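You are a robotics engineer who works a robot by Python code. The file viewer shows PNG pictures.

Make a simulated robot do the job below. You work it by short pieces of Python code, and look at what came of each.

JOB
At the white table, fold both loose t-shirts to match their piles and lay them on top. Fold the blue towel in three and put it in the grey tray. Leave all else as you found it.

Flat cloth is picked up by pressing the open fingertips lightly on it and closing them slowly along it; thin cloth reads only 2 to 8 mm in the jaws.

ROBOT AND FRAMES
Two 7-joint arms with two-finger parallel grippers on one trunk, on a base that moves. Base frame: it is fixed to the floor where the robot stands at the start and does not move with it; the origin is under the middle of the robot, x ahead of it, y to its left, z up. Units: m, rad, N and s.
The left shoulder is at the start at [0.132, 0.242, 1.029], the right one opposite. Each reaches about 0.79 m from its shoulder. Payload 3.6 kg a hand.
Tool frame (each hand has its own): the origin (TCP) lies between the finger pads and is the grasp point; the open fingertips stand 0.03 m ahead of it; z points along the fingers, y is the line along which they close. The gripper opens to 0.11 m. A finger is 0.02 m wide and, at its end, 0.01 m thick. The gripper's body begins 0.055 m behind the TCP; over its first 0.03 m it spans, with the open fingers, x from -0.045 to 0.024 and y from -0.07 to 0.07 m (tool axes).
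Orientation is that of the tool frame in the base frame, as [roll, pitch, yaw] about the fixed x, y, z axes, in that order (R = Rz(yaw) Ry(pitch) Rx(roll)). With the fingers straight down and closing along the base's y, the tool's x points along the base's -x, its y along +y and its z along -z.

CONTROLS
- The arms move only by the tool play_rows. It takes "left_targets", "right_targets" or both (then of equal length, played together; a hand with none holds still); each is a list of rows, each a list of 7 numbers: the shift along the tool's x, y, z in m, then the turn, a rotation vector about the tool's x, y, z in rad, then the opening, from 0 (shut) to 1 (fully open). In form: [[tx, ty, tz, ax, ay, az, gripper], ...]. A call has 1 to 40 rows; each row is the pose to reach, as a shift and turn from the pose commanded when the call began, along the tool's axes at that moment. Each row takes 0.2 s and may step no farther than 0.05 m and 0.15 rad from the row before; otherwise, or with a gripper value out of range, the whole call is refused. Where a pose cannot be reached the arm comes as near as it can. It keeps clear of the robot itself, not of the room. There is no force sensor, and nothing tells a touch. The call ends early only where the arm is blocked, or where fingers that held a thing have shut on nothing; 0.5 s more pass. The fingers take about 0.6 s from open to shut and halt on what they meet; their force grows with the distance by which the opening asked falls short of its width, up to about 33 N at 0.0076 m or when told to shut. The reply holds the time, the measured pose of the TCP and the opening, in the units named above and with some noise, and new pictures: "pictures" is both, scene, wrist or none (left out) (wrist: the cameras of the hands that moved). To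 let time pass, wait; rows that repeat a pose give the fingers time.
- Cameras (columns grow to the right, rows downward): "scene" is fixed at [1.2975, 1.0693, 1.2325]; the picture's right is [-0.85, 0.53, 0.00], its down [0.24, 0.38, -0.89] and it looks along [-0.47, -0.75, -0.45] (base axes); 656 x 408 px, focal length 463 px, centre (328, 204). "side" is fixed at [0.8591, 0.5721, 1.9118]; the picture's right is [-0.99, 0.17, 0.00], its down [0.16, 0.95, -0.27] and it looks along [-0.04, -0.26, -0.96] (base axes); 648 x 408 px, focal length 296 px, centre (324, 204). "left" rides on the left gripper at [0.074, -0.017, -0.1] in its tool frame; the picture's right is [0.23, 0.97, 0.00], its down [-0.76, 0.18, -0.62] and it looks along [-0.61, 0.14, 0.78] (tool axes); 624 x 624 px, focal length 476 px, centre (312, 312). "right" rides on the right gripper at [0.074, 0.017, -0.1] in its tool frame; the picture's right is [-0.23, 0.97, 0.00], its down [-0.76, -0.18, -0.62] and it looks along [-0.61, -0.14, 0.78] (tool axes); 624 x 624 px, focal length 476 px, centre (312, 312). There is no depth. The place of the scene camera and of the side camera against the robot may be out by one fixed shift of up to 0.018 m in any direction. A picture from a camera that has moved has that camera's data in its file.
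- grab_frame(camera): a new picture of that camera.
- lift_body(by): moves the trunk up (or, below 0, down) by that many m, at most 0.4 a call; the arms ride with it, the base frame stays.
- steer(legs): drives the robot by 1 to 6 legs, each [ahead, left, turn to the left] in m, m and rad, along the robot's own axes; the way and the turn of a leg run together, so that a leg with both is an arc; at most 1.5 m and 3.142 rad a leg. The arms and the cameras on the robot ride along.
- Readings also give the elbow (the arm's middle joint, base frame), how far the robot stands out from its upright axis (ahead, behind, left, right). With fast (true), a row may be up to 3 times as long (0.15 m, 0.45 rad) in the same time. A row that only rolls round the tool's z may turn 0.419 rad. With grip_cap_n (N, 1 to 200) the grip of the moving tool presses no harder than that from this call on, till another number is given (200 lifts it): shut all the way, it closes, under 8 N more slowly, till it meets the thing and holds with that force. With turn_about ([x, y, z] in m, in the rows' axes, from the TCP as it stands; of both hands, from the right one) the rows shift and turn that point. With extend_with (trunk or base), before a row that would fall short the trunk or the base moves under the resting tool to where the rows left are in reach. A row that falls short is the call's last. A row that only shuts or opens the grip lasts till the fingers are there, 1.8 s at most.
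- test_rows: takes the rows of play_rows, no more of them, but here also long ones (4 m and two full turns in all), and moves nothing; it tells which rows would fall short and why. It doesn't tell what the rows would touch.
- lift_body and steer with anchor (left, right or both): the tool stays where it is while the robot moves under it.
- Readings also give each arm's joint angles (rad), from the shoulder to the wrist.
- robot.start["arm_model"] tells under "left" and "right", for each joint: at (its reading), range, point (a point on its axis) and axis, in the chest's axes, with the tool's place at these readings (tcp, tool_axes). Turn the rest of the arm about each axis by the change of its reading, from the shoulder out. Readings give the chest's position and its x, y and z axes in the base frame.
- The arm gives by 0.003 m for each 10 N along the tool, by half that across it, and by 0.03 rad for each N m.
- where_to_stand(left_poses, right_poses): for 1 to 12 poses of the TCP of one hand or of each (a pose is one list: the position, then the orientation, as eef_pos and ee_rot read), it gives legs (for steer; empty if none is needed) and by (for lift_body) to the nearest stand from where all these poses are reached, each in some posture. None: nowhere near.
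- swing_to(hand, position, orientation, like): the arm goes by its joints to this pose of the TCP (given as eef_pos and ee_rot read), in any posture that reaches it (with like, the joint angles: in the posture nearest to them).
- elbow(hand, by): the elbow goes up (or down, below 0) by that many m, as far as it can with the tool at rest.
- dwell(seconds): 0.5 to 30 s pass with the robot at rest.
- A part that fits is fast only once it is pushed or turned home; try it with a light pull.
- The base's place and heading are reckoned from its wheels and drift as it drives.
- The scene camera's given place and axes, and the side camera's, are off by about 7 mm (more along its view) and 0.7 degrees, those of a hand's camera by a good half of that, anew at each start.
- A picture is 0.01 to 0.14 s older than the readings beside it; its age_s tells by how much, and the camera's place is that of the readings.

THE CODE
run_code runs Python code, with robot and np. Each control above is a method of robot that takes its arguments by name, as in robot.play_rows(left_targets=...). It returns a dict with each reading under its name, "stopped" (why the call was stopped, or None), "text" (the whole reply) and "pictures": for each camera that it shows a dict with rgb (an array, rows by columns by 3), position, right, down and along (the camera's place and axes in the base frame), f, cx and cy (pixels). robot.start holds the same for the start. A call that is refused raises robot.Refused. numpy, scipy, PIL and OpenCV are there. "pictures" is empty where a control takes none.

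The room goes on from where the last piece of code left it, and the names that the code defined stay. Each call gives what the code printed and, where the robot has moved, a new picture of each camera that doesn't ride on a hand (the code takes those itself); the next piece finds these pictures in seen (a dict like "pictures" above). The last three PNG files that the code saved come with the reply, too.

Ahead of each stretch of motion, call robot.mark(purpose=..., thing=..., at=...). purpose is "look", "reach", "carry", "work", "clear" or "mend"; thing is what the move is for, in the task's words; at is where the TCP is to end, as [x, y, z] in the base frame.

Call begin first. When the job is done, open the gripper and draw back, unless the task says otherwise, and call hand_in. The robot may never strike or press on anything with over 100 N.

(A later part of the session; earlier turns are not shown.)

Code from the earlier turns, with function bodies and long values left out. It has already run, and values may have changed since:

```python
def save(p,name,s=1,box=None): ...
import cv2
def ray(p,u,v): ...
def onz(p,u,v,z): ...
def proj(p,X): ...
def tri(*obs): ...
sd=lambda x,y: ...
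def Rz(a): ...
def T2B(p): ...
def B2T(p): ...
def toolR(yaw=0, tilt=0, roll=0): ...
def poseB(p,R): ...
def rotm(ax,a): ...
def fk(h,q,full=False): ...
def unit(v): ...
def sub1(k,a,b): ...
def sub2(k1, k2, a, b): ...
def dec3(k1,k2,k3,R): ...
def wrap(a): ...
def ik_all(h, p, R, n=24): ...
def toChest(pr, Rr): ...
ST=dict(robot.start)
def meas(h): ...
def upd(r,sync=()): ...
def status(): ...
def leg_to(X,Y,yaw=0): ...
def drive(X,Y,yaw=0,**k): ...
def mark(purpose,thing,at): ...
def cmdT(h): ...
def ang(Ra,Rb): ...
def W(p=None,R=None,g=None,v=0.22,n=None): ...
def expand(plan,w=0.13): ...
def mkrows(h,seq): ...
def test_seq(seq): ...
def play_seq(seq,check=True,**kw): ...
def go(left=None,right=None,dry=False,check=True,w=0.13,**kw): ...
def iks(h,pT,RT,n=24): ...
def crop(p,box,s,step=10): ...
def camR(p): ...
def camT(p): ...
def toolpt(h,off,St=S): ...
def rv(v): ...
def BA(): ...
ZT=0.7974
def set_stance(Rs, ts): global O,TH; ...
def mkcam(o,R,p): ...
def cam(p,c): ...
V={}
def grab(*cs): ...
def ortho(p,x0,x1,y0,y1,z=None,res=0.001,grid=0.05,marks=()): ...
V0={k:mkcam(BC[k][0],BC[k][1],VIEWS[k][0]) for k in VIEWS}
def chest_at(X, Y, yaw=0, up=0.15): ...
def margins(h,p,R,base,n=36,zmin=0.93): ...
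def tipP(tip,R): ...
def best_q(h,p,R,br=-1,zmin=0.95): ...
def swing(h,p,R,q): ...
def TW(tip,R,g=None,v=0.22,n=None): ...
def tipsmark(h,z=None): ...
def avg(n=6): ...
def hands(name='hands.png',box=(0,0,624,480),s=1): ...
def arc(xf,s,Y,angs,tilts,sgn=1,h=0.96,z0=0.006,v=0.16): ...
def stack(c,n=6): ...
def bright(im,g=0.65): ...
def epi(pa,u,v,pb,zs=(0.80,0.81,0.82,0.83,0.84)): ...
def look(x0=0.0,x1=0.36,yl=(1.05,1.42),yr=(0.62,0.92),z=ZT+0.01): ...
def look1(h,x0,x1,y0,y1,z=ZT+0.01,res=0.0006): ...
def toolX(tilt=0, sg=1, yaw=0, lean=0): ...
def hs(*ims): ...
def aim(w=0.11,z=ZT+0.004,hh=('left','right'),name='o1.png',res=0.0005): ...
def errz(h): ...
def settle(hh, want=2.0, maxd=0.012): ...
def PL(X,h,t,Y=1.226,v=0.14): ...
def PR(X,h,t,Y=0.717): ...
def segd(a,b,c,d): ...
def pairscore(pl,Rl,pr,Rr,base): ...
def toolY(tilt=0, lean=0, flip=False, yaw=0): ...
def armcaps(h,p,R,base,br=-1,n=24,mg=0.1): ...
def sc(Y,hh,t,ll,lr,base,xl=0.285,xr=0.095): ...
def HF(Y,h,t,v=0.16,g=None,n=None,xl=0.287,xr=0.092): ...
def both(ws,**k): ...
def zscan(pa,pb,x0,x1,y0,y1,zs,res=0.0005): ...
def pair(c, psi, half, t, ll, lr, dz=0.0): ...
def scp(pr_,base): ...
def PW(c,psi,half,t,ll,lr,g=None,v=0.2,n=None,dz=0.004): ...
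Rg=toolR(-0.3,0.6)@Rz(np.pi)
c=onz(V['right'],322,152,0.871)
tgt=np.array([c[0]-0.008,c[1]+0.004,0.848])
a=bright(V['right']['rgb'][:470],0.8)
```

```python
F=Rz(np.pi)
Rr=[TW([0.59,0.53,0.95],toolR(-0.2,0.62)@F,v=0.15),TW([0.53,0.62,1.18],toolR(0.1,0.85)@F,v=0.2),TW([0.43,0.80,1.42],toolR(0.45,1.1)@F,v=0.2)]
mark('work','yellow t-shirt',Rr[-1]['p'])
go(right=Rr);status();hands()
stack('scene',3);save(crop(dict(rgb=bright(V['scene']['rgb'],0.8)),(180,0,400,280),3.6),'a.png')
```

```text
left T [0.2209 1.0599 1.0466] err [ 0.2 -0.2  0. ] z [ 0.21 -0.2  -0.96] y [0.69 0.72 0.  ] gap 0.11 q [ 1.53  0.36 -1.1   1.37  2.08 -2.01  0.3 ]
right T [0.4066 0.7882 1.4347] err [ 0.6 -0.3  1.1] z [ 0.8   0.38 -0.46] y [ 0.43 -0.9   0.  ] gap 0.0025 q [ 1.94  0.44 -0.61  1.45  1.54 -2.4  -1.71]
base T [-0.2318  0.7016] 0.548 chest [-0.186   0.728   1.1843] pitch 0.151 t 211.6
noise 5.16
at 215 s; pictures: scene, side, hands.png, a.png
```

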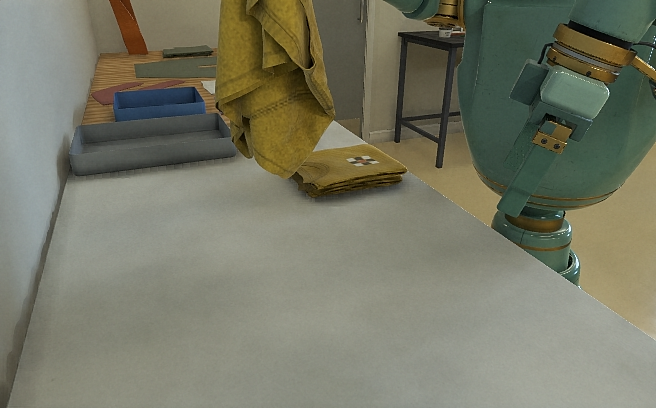

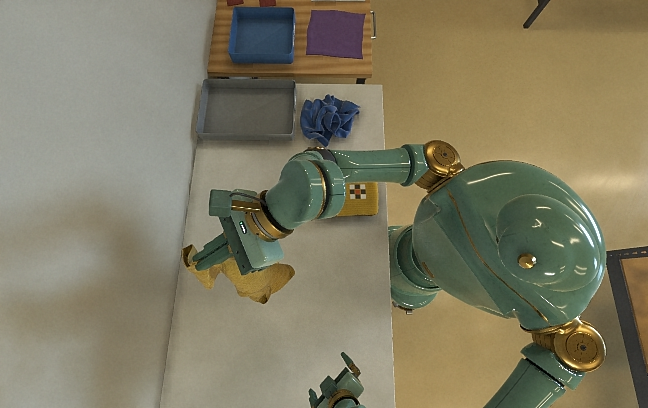

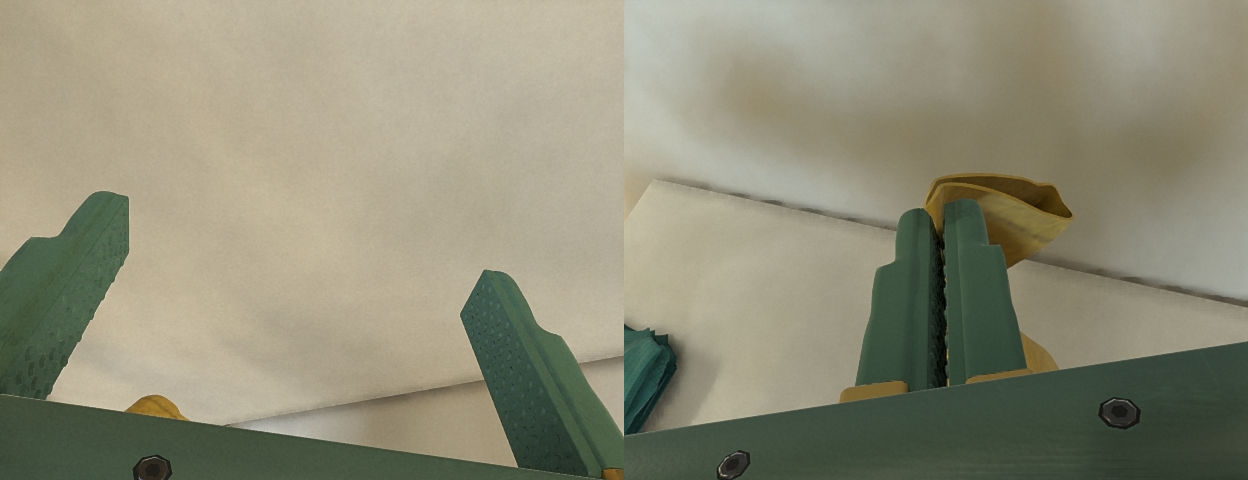

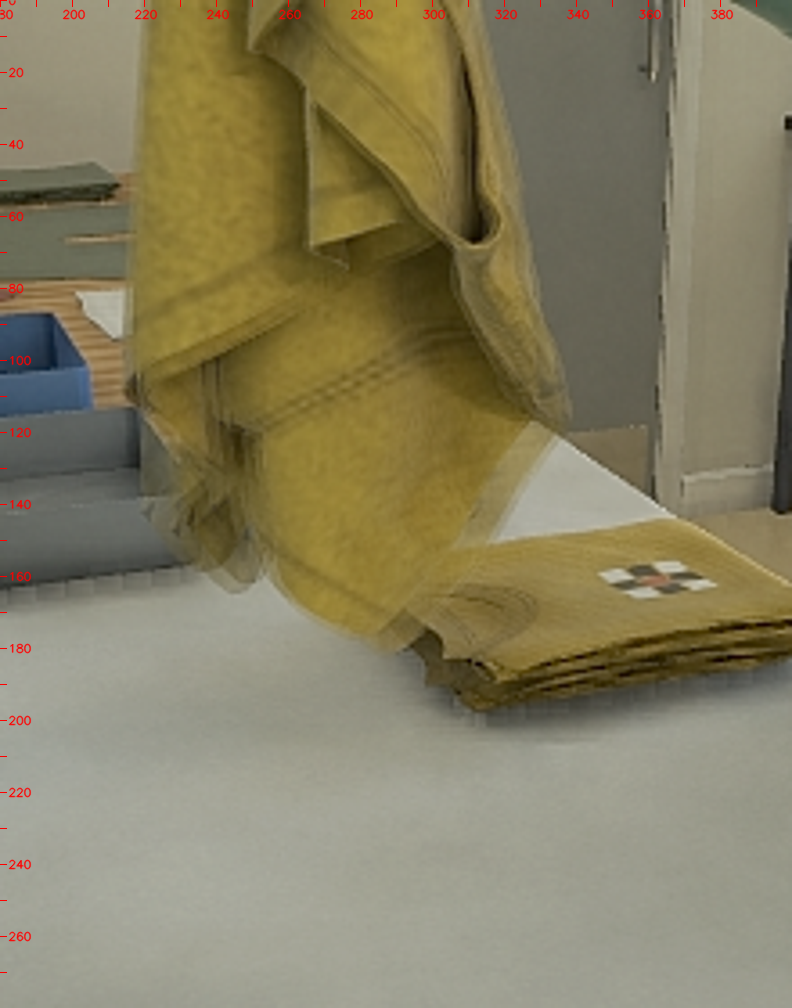

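```python
stack('scene',3);s1=V['scene']
save(crop(dict(rgb=bright(V['scene']['rgb'],0.8)),(180,0,380,210),4.5),'a.png')
Rl=toolR(-1.12,1.0)
L=[TW([0.30,1.08,1.10],Rl,1.0)]
go(left=L,dry=True)
print(best_q('left',L[0]['p'],Rl))
```

```text
noise 1.91
6 rows; every row is in reach
(array([ 1.5799,  0.0201, -0.1875,  0.4309,  1.9871, -2.1819, -0.5844]), np.float64(0.39603360369002827), array([-0.0295,  1.1084,  1.1661]))
at 217 s; pictures: scene, side, a.png
```

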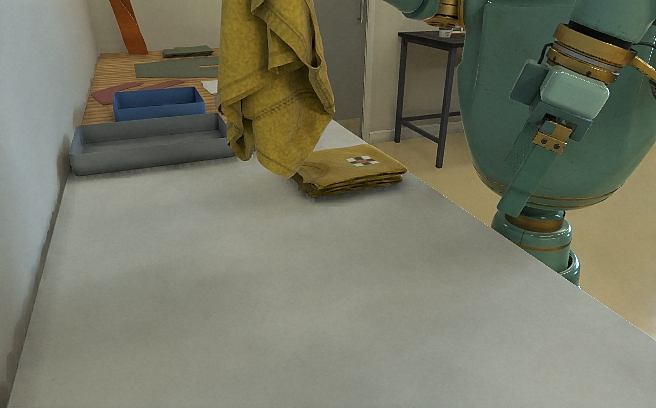

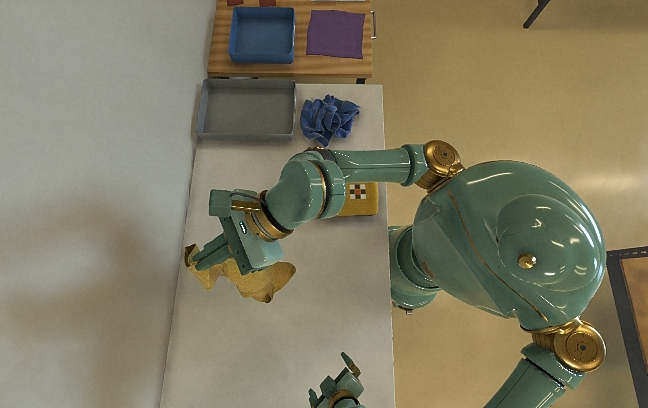

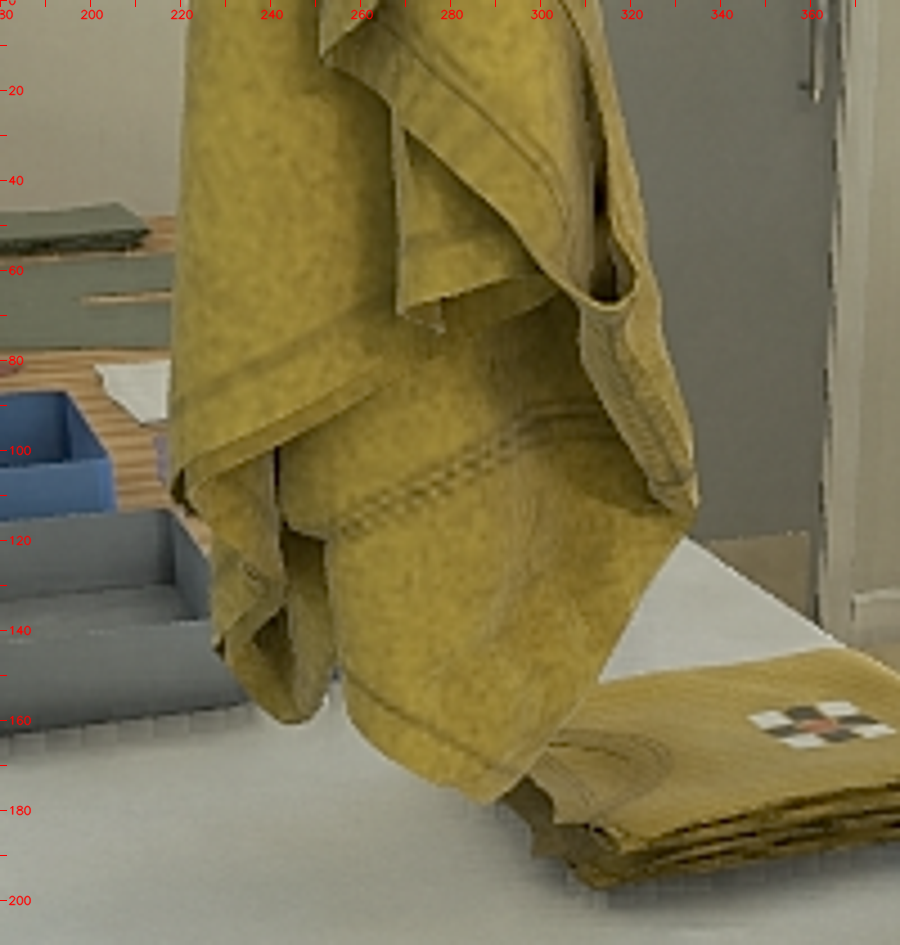

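```python
Rl=toolR(-1.2,0.85)
mark('reach','yellow t-shirt',tipP([0.30,1.06,1.10],Rl))
go(left=[TW([0.30,1.06,1.10],Rl,1.0)]);status()
grab('left','scene','side')
save(crop(dict(rgb=bright(V['left']['rgb'],0.8)),(0,0,624,470),2.2,20),'l.png')
```

```text
left T [0.2915 1.08   1.1202] err [-0.5 -1.   0.4] z [ 0.27 -0.7  -0.66] y [0.93 0.36 0.  ] gap 0.11 q [ 1.72  0.01 -0.73  0.3   2.33 -2.11 -0.67]
right T [0.407  0.7879 1.434 ] err [ 1.  -0.7  0.4] z [ 0.8   0.38 -0.46] y [ 0.43 -0.9  -0.  ] gap 0.0025 q [ 1.94  0.44 -0.6   1.46  1.54 -2.4  -1.71]
base T [-0.2318  0.7016] 0.548 chest [-0.1859  0.728   1.1843] pitch 0.151 t 218.6
at 220 s; pictures: scene, side, l.png
```

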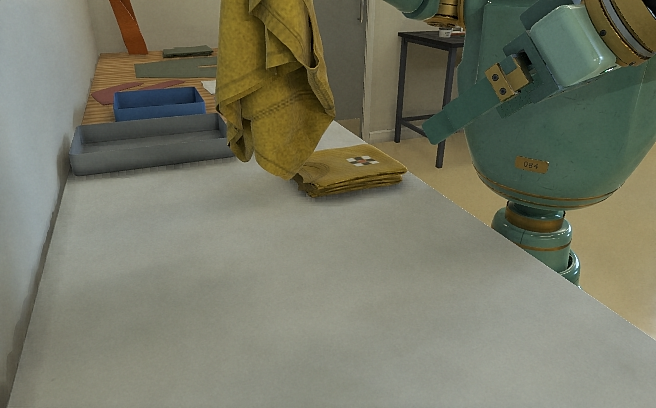

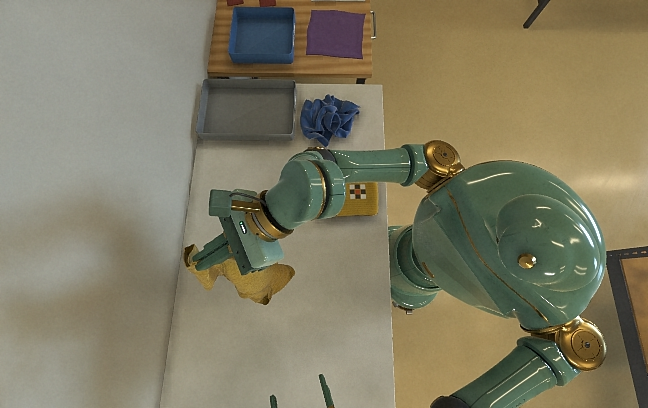

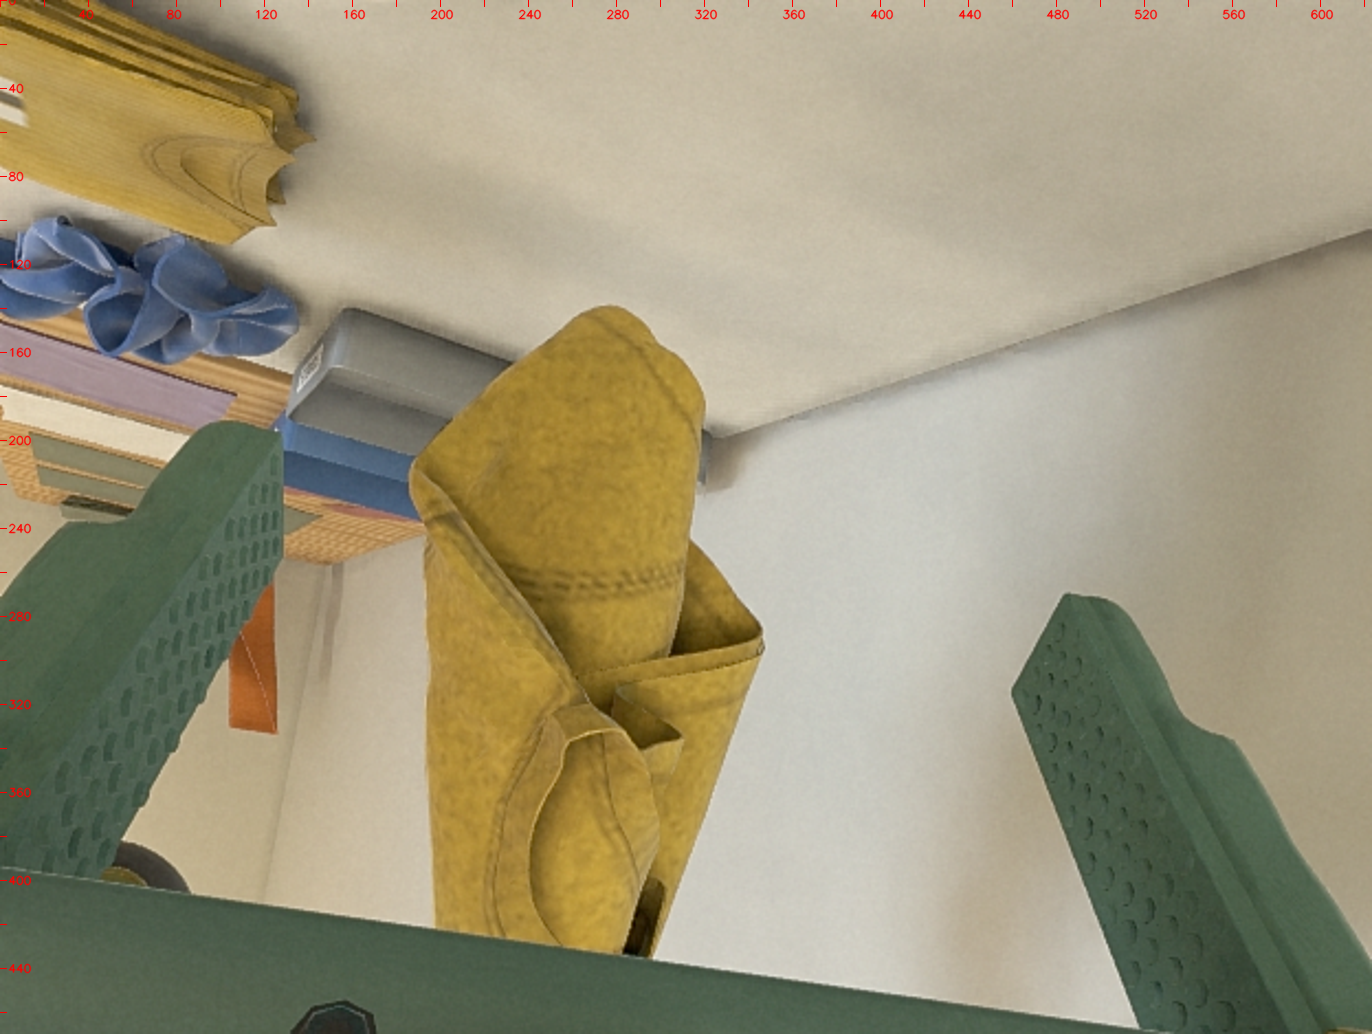

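```python
grab('left','scene','side')
save(hs(crop(dict(rgb=bright(V['scene']['rgb'],0.8)),(250,0,350,130),7,5),crop(dict(rgb=bright(V['left']['rgb'],0.8)[::-1,::-1].copy()),(300,190,460,430),3.8)),'a.png')
save(crop(dict(rgb=bright(V['side']['rgb'],0.8)),(175,230,305,315),8),'b.png')
print('tip',tri((V['scene'],287,178),(V['left'],277,139)))
print('shoulder',tri((V['scene'],329,106),(V['left'],200,232)))
print('collar end',tri((V['scene'],311,68),(V['left'],268,322)))
print('hem A',tri((V['scene'],268,70),(V['left'],309,336)))
```

```text
tip (array([0.3919, 0.7816, 0.9439]), [0.0028, 0.0028])
shoulder (array([0.3323, 0.7996, 1.0521]), [0.0026, 0.0026])
collar end (array([0.3807, 0.8587, 1.117 ]), [0.0024, 0.0024])
hem A (array([0.429 , 0.8414, 1.1182]), [0.001, 0.001])
at 220 s; pictures: a.png, b.png
```

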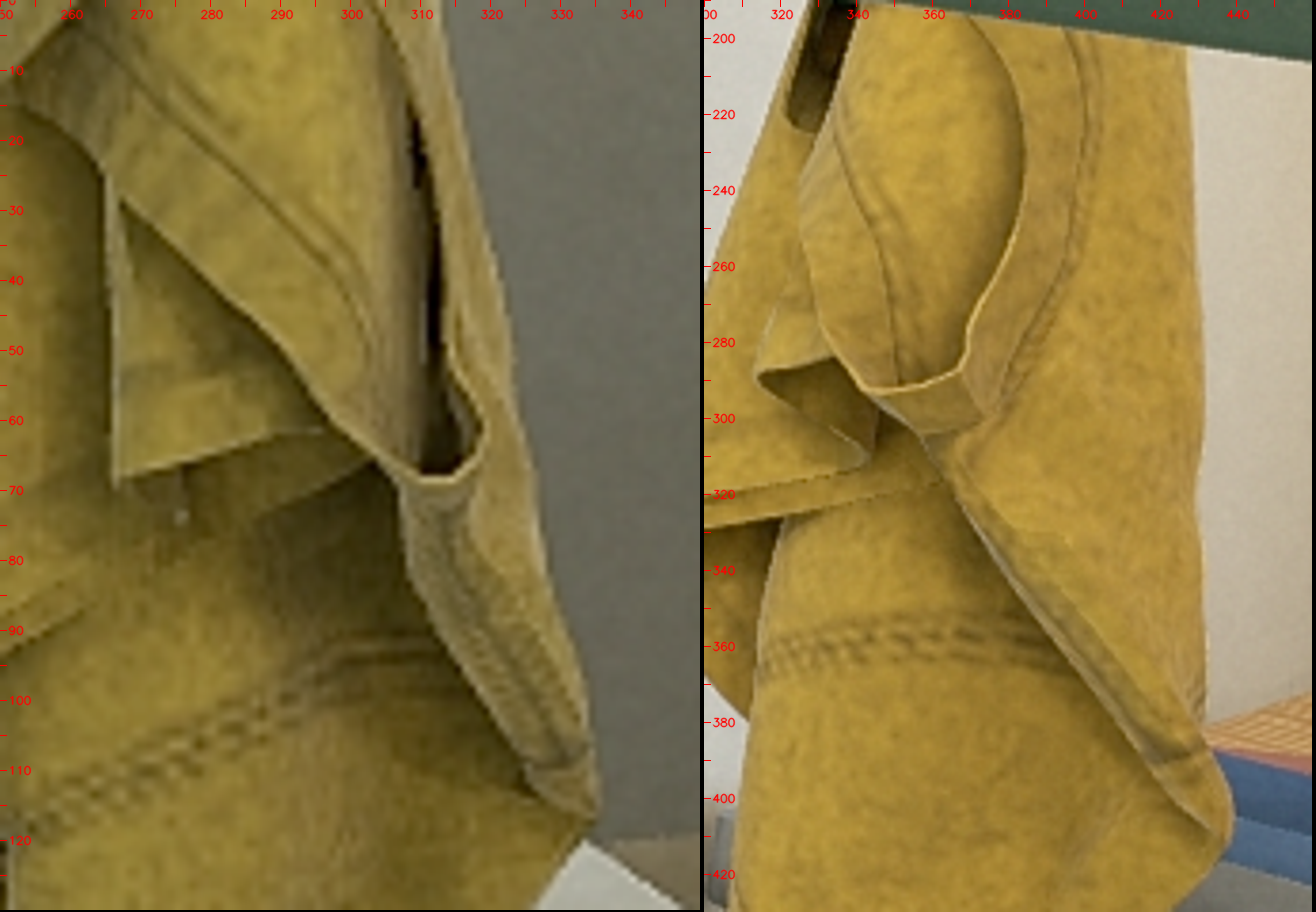

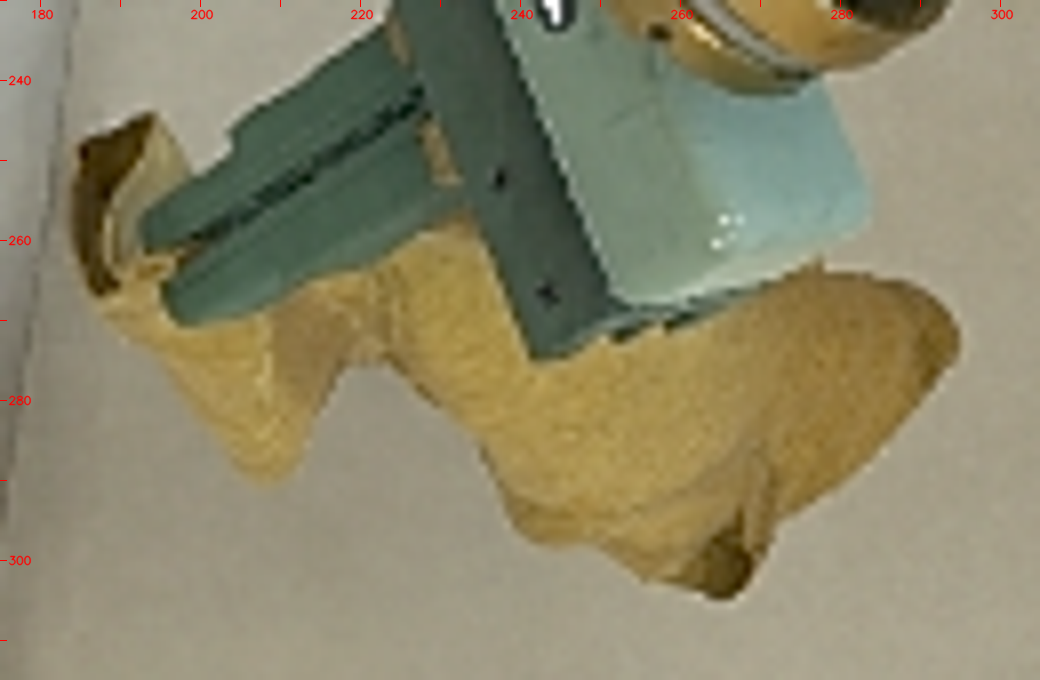

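```python
mark('work','yellow t-shirt',[0.27,0.9,1.42])
drive(-0.28,0.97,0.0);status()
Rr=[TW([0.30,0.80,1.41],toolR(0.7,1.0)@F,v=0.12),TW([0.26,0.92,1.40],toolR(1.5,0.95)@F,v=0.12)]
L=[TW([0.2,1.07,1.08],toolR(-1.3,1.15),0.4),TW([0.14,1.03,1.04],toolR(-1.15,1.4),0.4)]
go(left=L,right=Rr,dry=True)
```

```text
left T [0.3667 1.0189 1.1197] err [0. 0. 0.] z [-0.13 -0.74 -0.66] y [ 0.98 -0.18  0.  ] gap 0.11 q [ 1.72  0.01 -0.73  0.3   2.33 -2.11 -0.67]
right T [0.3113 0.7094 1.4338] err [0. 0. 0.] z [ 0.88 -0.09 -0.46] y [-0.11 -0.99 -0.  ] gap 0.0025 q [ 1.94  0.44 -0.6   1.46  1.54 -2.4  -1.72]
base T [-0.2782  0.9722] -0.001 chest [-0.2246  0.9704  1.1843] pitch 0.151 t 222.2
14 rows; every row is in reach
at 223 s; pictures: scene, side
```

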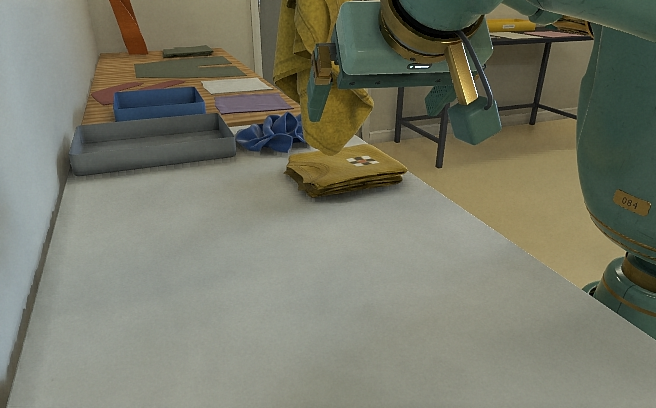

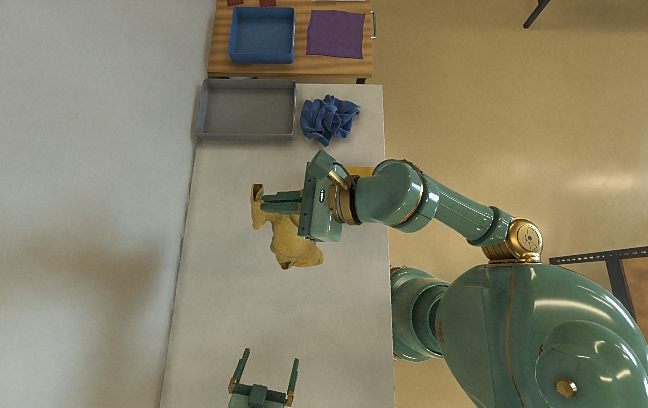

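```python
Rr=[TW([0.31,0.79,1.41],toolR(0.7,1.0)@F,v=0.1),TW([0.28,0.87,1.41],toolR(1.5,0.95)@F,v=0.1)]
L=[TW([0.23,1.03,1.08],toolR(-1.35,1.1),0.4),TW([0.16,0.99,1.05],toolR(-1.15,1.35),0.4)]
mark('work','yellow t-shirt',Rr[-1]['p'])
go(left=L,right=Rr,w=0.11);status()
```

```text
left T [0.1479 1.0169 1.0567] err [-0.1  0.2  0.1] z [ 0.4  -0.89 -0.22] y [0.91 0.41 0.  ] gap 0.0439 q [ 0.45  0.45 -0.37  2.34  1.44 -1.2   0.06]
right T [0.278  0.8464 1.4275] err [-0.1  0.8  0. ] z [ 0.06  0.81 -0.58] y [ 1.   -0.07  0.  ] gap 0.0025 q [ 2.12  0.15 -0.33  0.54  2.54 -2.6  -2.8 ]
base T [-0.2783  0.9718] -0.001 chest [-0.2251  0.9705  1.1841] pitch 0.151 t 228.0
at 228 s; pictures: scene, side
```

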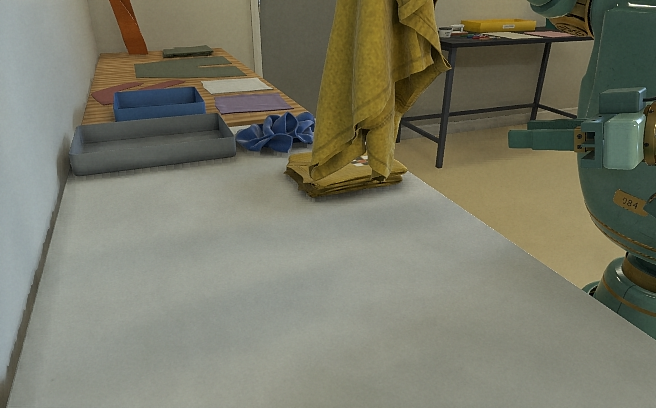

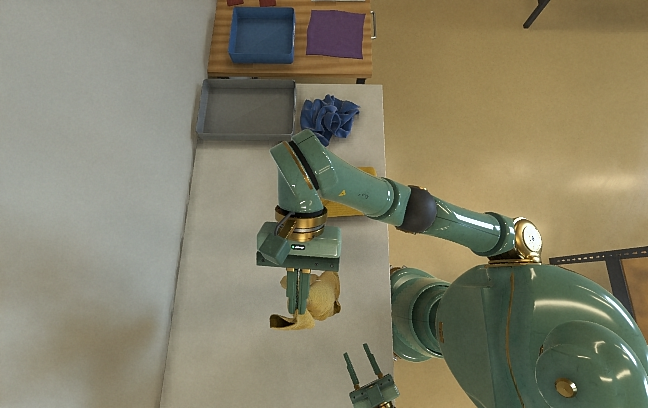

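```python
grab('left','scene','side')
save(crop(dict(rgb=bright(V['left']['rgb'],0.8)),(0,0,624,470),1.8,20),'l.png')
save(hs(crop(dict(rgb=bright(V['scene']['rgb'],0.8)),(300,0,500,220),4),crop(dict(rgb=bright(V['side']['rgb'],0.8)),(240,240,380,380),6)),'a.png')
```

```text
at 232 s; pictures: l.png, a.png
```

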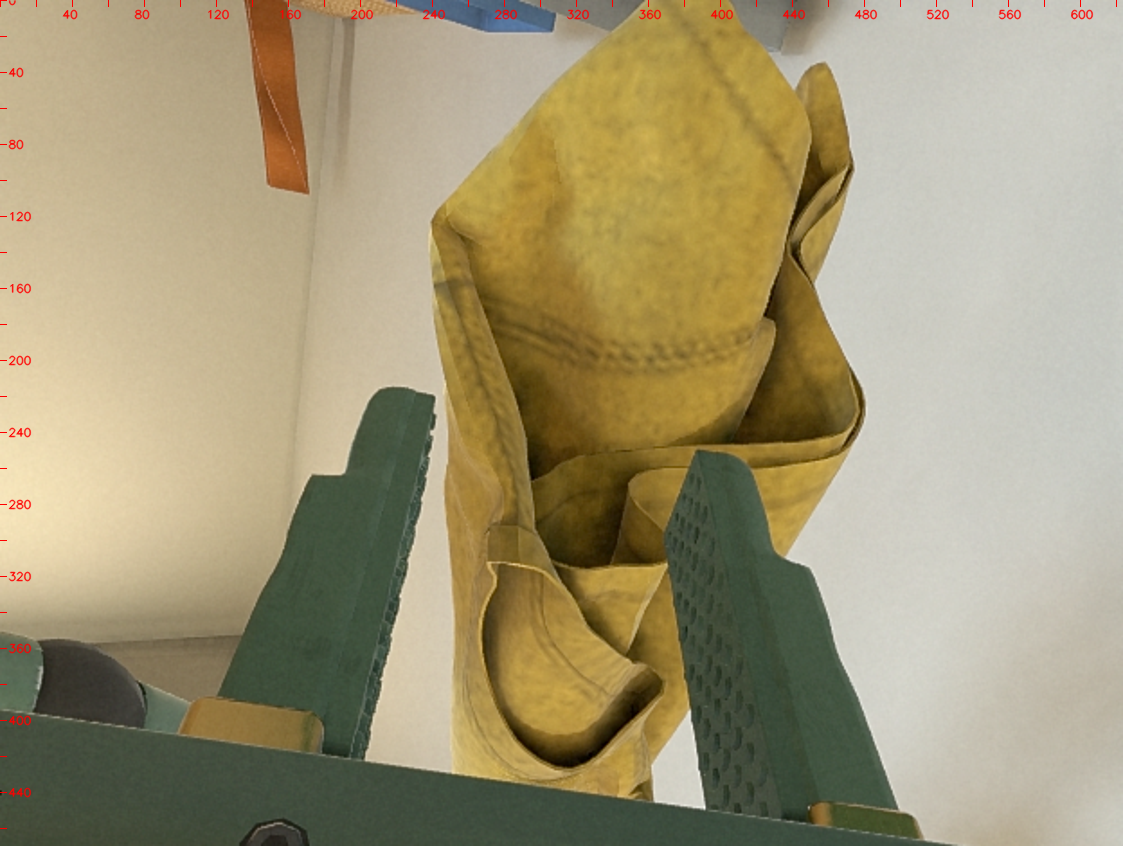

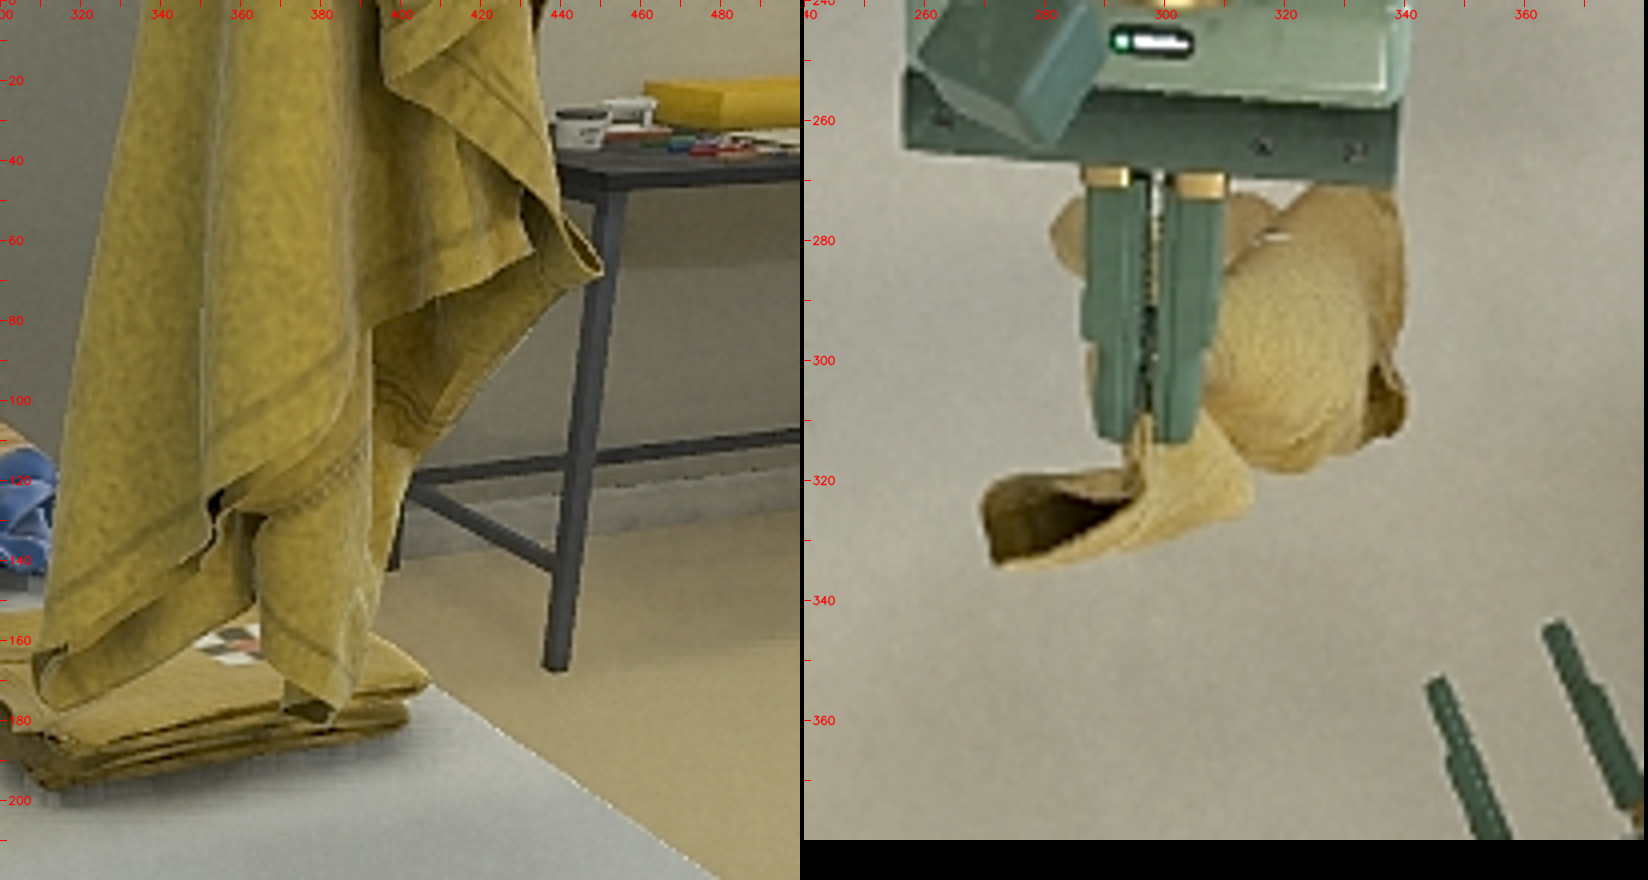

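```python
a=V['left']['rgb'].astype(float);grab('left','scene');print('change',np.abs(a-V['left']['rgb']).mean())
S1,e1=tri((V['left'],251,158),(V['scene'],409,108));S2,e2=tri((V['left'],286,293),(V['scene'],441,72));S3,e3=tri((V['left'],281,313),(V['scene'],449,67))
print(S1,e1,S2,e2,S3,e3)
save(hs(crop(dict(rgb=bright(V['left']['rgb'],0.8)),(200,90,400,350),3),crop(dict(rgb=bright(V['scene']['rgb'],0.8)),(380,30,470,140),7,5)),'a.png')
```

```text
change 5.750410913872452
[0.2073 0.8127 1.0469] [0.0037, 0.0037] [0.2119 0.8878 1.11  ] [0.0015, 0.0015] [0.2067 0.8969 1.1179] [0.002, 0.002]
at 232 s; pictures: a.png
```

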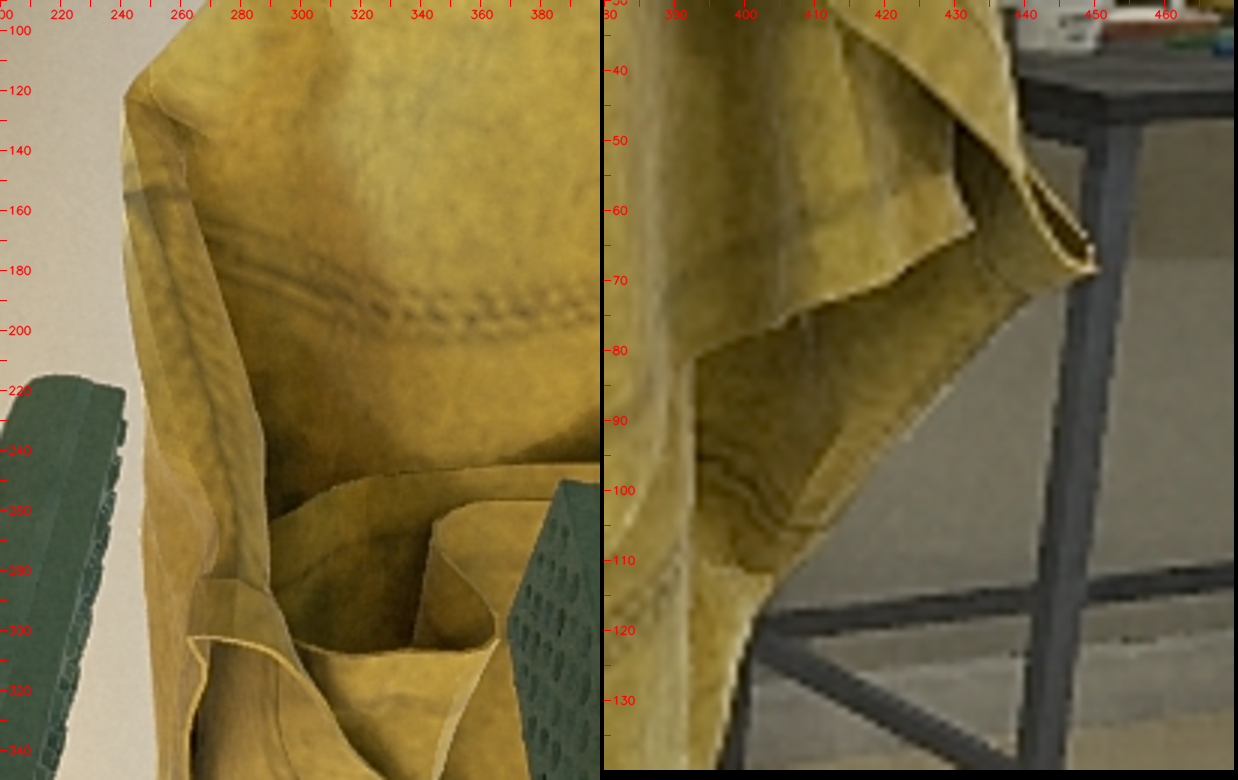

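```python
Rl=toolR(-1.47,1.6)
tgt=np.array([0.208,0.818,1.069])
mark('reach','yellow t-shirt',tipP(tgt,Rl))
go(left=[TW(tgt-0.1*Rl[:,2],Rl,0.4,v=0.15),TW(tgt-0.04*Rl[:,2],Rl,0.38,v=0.1)]);status()
grab('left','scene')
tp=[cmdT('left')[0]+0.03*Rl[:,2],tgt]
im=bright(V['left']['rgb'],0.8).copy();im2=bright(V['scene']['rgb'],0.8).copy()
for t in tp:
    cv2.drawMarker(im,tuple(int(x) for x in proj(V['left'],t)),(255,0,255),cv2.MARKER_CROSS,10,1);cv2.circle(im2,tuple(int(x) for x in proj(V['scene'],t)),1,(255,0,255),-1)
save(hs(crop(dict(rgb=im),(120,0,500,420),1.8,20),crop(dict(rgb=im2),(370,30,540,150),5,10)),'a.png')
```

```text
left T [0.2003 0.888  1.0675] err [-0.6  0.5  0.5] z [ 0.1  -0.99  0.03] y [0.99 0.1  0.  ] gap 0.0409 q [ 0.68  0.09 -0.53  1.77  1.8  -1.09 -0.54]
right T [0.2782 0.8464 1.4275] err [0.1 0.8 0. ] z [ 0.06  0.81 -0.58] y [ 1.   -0.07  0.  ] gap 0.0025 q [ 2.12  0.15 -0.33  0.54  2.54 -2.6  -2.8 ]
base T [-0.2783  0.9718] -0.001 chest [-0.2249  0.9707  1.1839] pitch 0.151 t 233.8
at 234 s; pictures: scene, side, a.png
```

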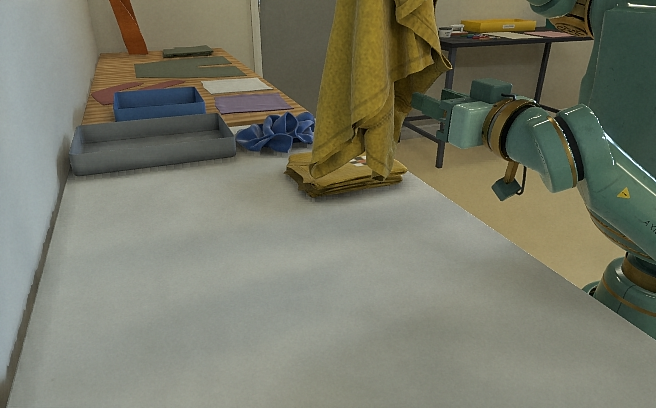

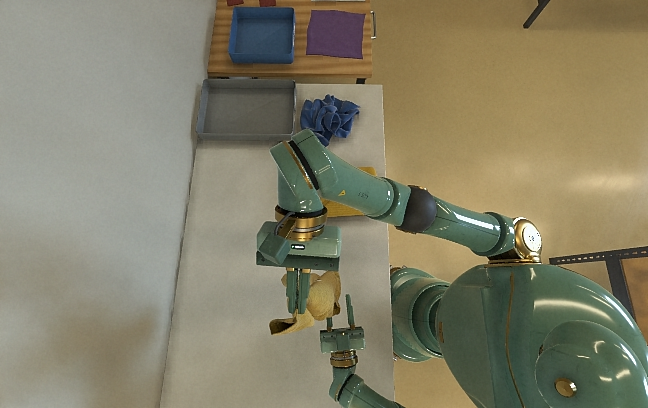

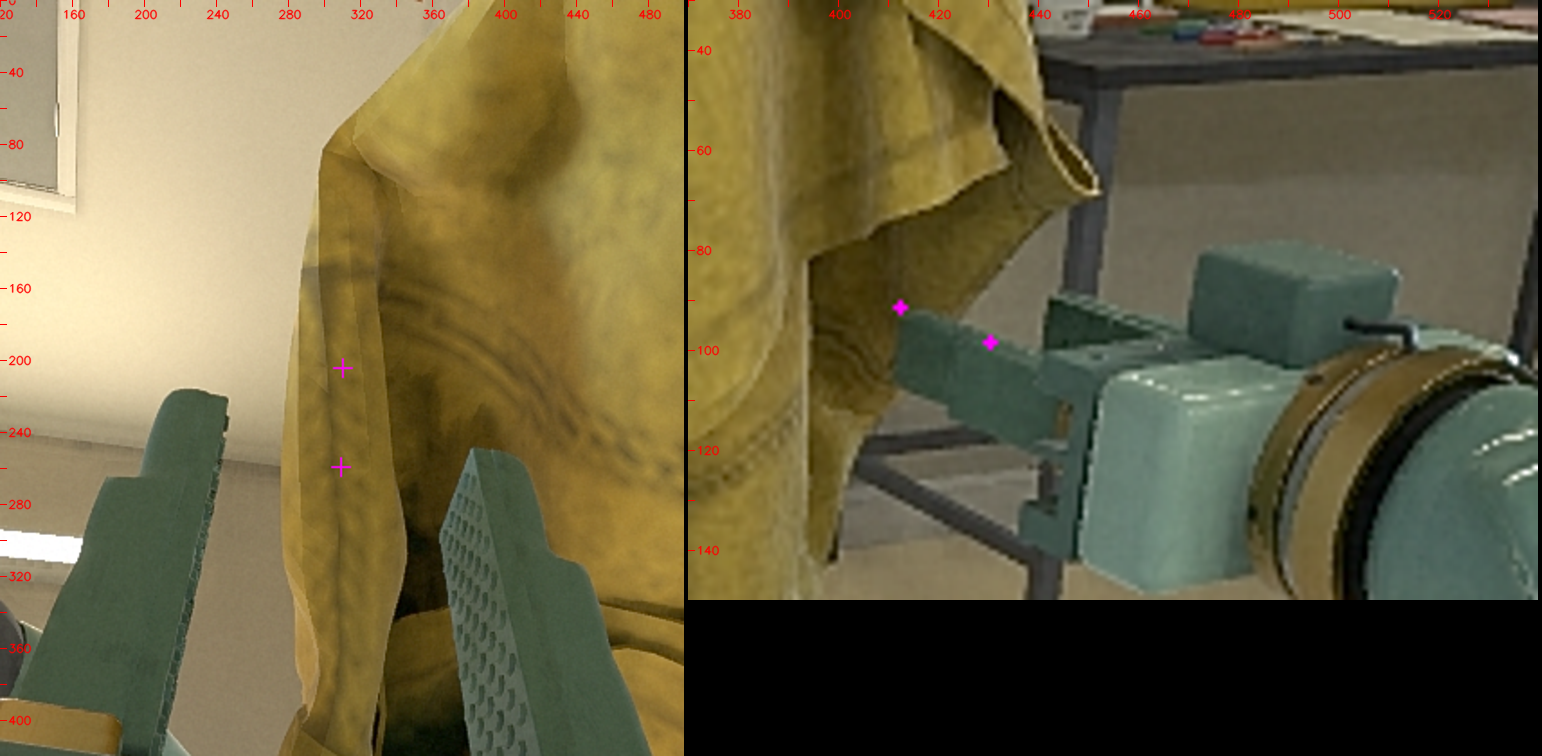

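```python
print('elbow',B2T(ST['left_elbow']))
go(left=[TW(tgt,Rl,0.36,v=0.08),W(g=0)]);status();print('elbow',B2T(ST['left_elbow']))
grab('left');save(bright(V['left']['rgb'][:470],0.8),'l.png')
```

```text
elbow [-0.0258  1.2255  0.9251]
left T [0.2045 0.8486 1.0683] err [-0.3  0.8  0.2] z [ 0.1  -0.99  0.03] y [0.99 0.1  0.  ] gap 0.0025 q [ 0.72  0.   -0.58  1.68  1.72 -1.05 -0.56]
right T [0.2783 0.8461 1.4275] err [0.1 0.5 0. ] z [ 0.06  0.81 -0.58] y [ 1.   -0.07 -0.  ] gap 0.0025 q [ 2.12  0.15 -0.33  0.54  2.54 -2.6  -2.8 ]
base T [-0.2783  0.9718] -0.001 chest [-0.2249  0.9705  1.1839] pitch 0.151 t 235.9
elbow [-0.0177  1.1966  0.9309]
at 237 s; pictures: scene, side, l.png
```

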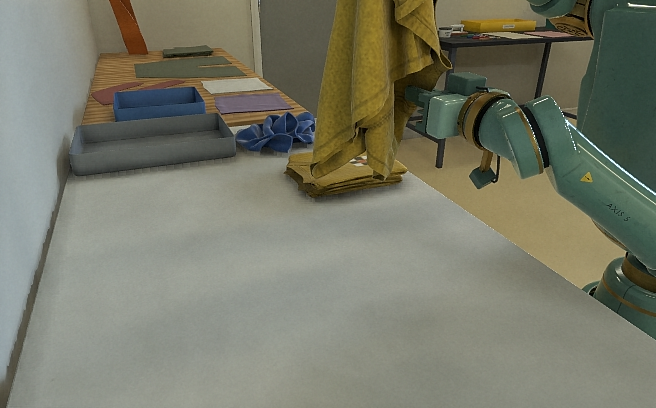

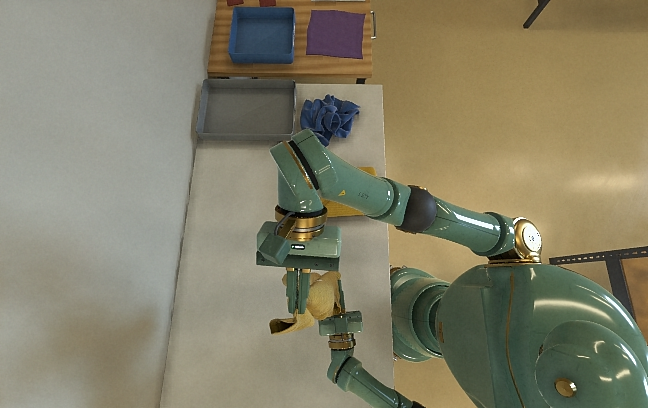

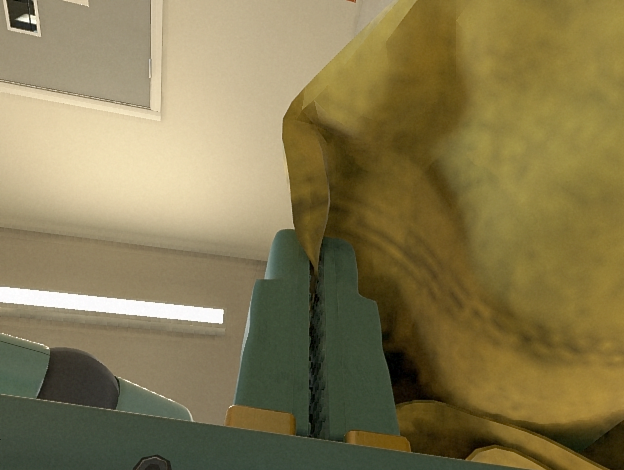

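```python
L=[TW([0.23,0.95,1.12],toolR(-1.5,1.0),v=0.15),TW([0.28,1.05,1.26],toolX(0.55,-1,0,0.3),v=0.15),TW([0.31,1.08,1.40],toolX(0.95,-1,0,0.1),v=0.15)]
Rr=[TW([0.28,0.82,1.39],toolR(1.4,0.95)@F,v=0.15),TW([0.29,0.76,1.33],toolR(1.2,1.0)@F),TW([0.30,0.78,1.27],toolR(1.1,1.1)@F)]
mark('work','yellow t-shirt',L[-1]['p'])
go(left=L,right=Rr);status();hands()
```

```text
left T [0.2852 1.0843 1.4172] err [-0.3  1.3 -0.2] z [ 0.81 -0.1  -0.58] y [ 0.58 -0.    0.81] gap 0.0025 q [ 2.13  0.34 -0.94  1.42  1.85 -2.24  0.08]
right T [0.2872 0.757  1.2842] err [-0.5  1.   0.6] z [ 0.41  0.79 -0.45] y [ 0.89 -0.46 -0.  ] gap 0.0025 q [ 1.38  0.37 -0.02  1.53  2.2  -2.33 -2.63]
base T [-0.2783  0.9718] -0.001 chest [-0.2251  0.9705  1.1846] pitch 0.151 t 241.1
at 243 s; pictures: scene, side, hands.png
```

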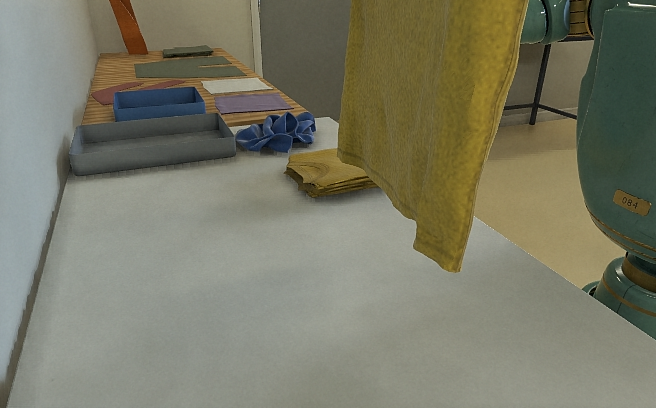

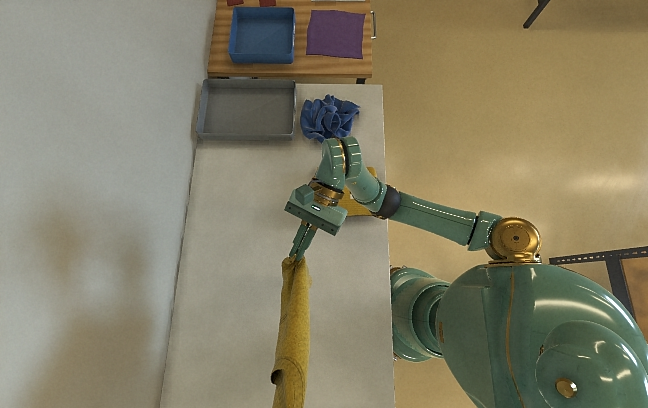

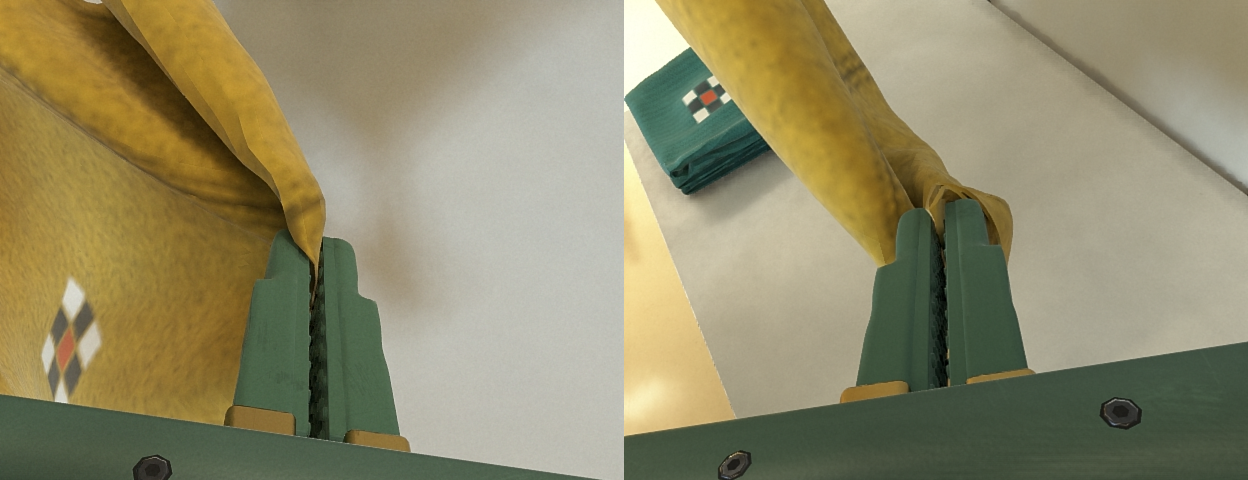

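```python
Rr=[TW([0.30,0.93,1.13],toolR(1.3,1.3)@F,v=0.15),W(g=0.45),TW([0.27,0.80,1.10],toolR(1.3,1.3)@Rz(np.pi*0.6),v=0.15),TW([0.25,0.78,1.08],toolR(1.3,1.2))]
mark('clear','yellow t-shirt',Rr[-1]['p'])
go(right=Rr,dry=True)
go(right=Rr,w=0.145);status()
```

```text
33 rows; right hand would fall short: row 10, 11, 12, 13, 14, 15, 16, 17, 18, 19, 20, 21, 22, 23, 24, 25, 26, 27, 28, 29, 30, 31, 32, 33 (row 10: joint 2, 6, 7 at its end (1 is at the shoulder); short by 0.003 m and 0.035 rad; another posture of the arm reaches the last pose; with extend_with the robot looks for a place from which the rows are in reach)
NOT PLAYED: right hand would fall short: row 10, 11, 12, 13, 14, 15, 16, 17, 18, 19, 20, 21, 22, 23, 24, 25, 26, 27, 28, 29, 30, 31 (row 10: joint 2, 6, 7 at its end (1 is at the shoulder); short by 0.006 m and 0.07 rad; another posture of the arm reaches the last pose; with extend_with the robot looks for a place from which the rows are in reach)
left T [0.2852 1.0843 1.4172] err [-0.3  1.3 -0.2] z [ 0.81 -0.1  -0.58] y [ 0.58 -0.    0.81] gap 0.0025 q [ 2.13  0.34 -0.94  1.42  1.85 -2.24  0.08]
right T [0.2872 0.757  1.2842] err [-0.5  1.   0.6] z [ 0.41  0.79 -0.45] y [ 0.89 -0.46 -0.  ] gap 0.0025 q [ 1.38  0.37 -0.02  1.53  2.2  -2.33 -2.63]
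base T [-0.2783  0.9718] -0.001 chest [-0.2251  0.9705  1.1846] pitch 0.151 t 241.1
at 243 s; pictures: scene, side
```

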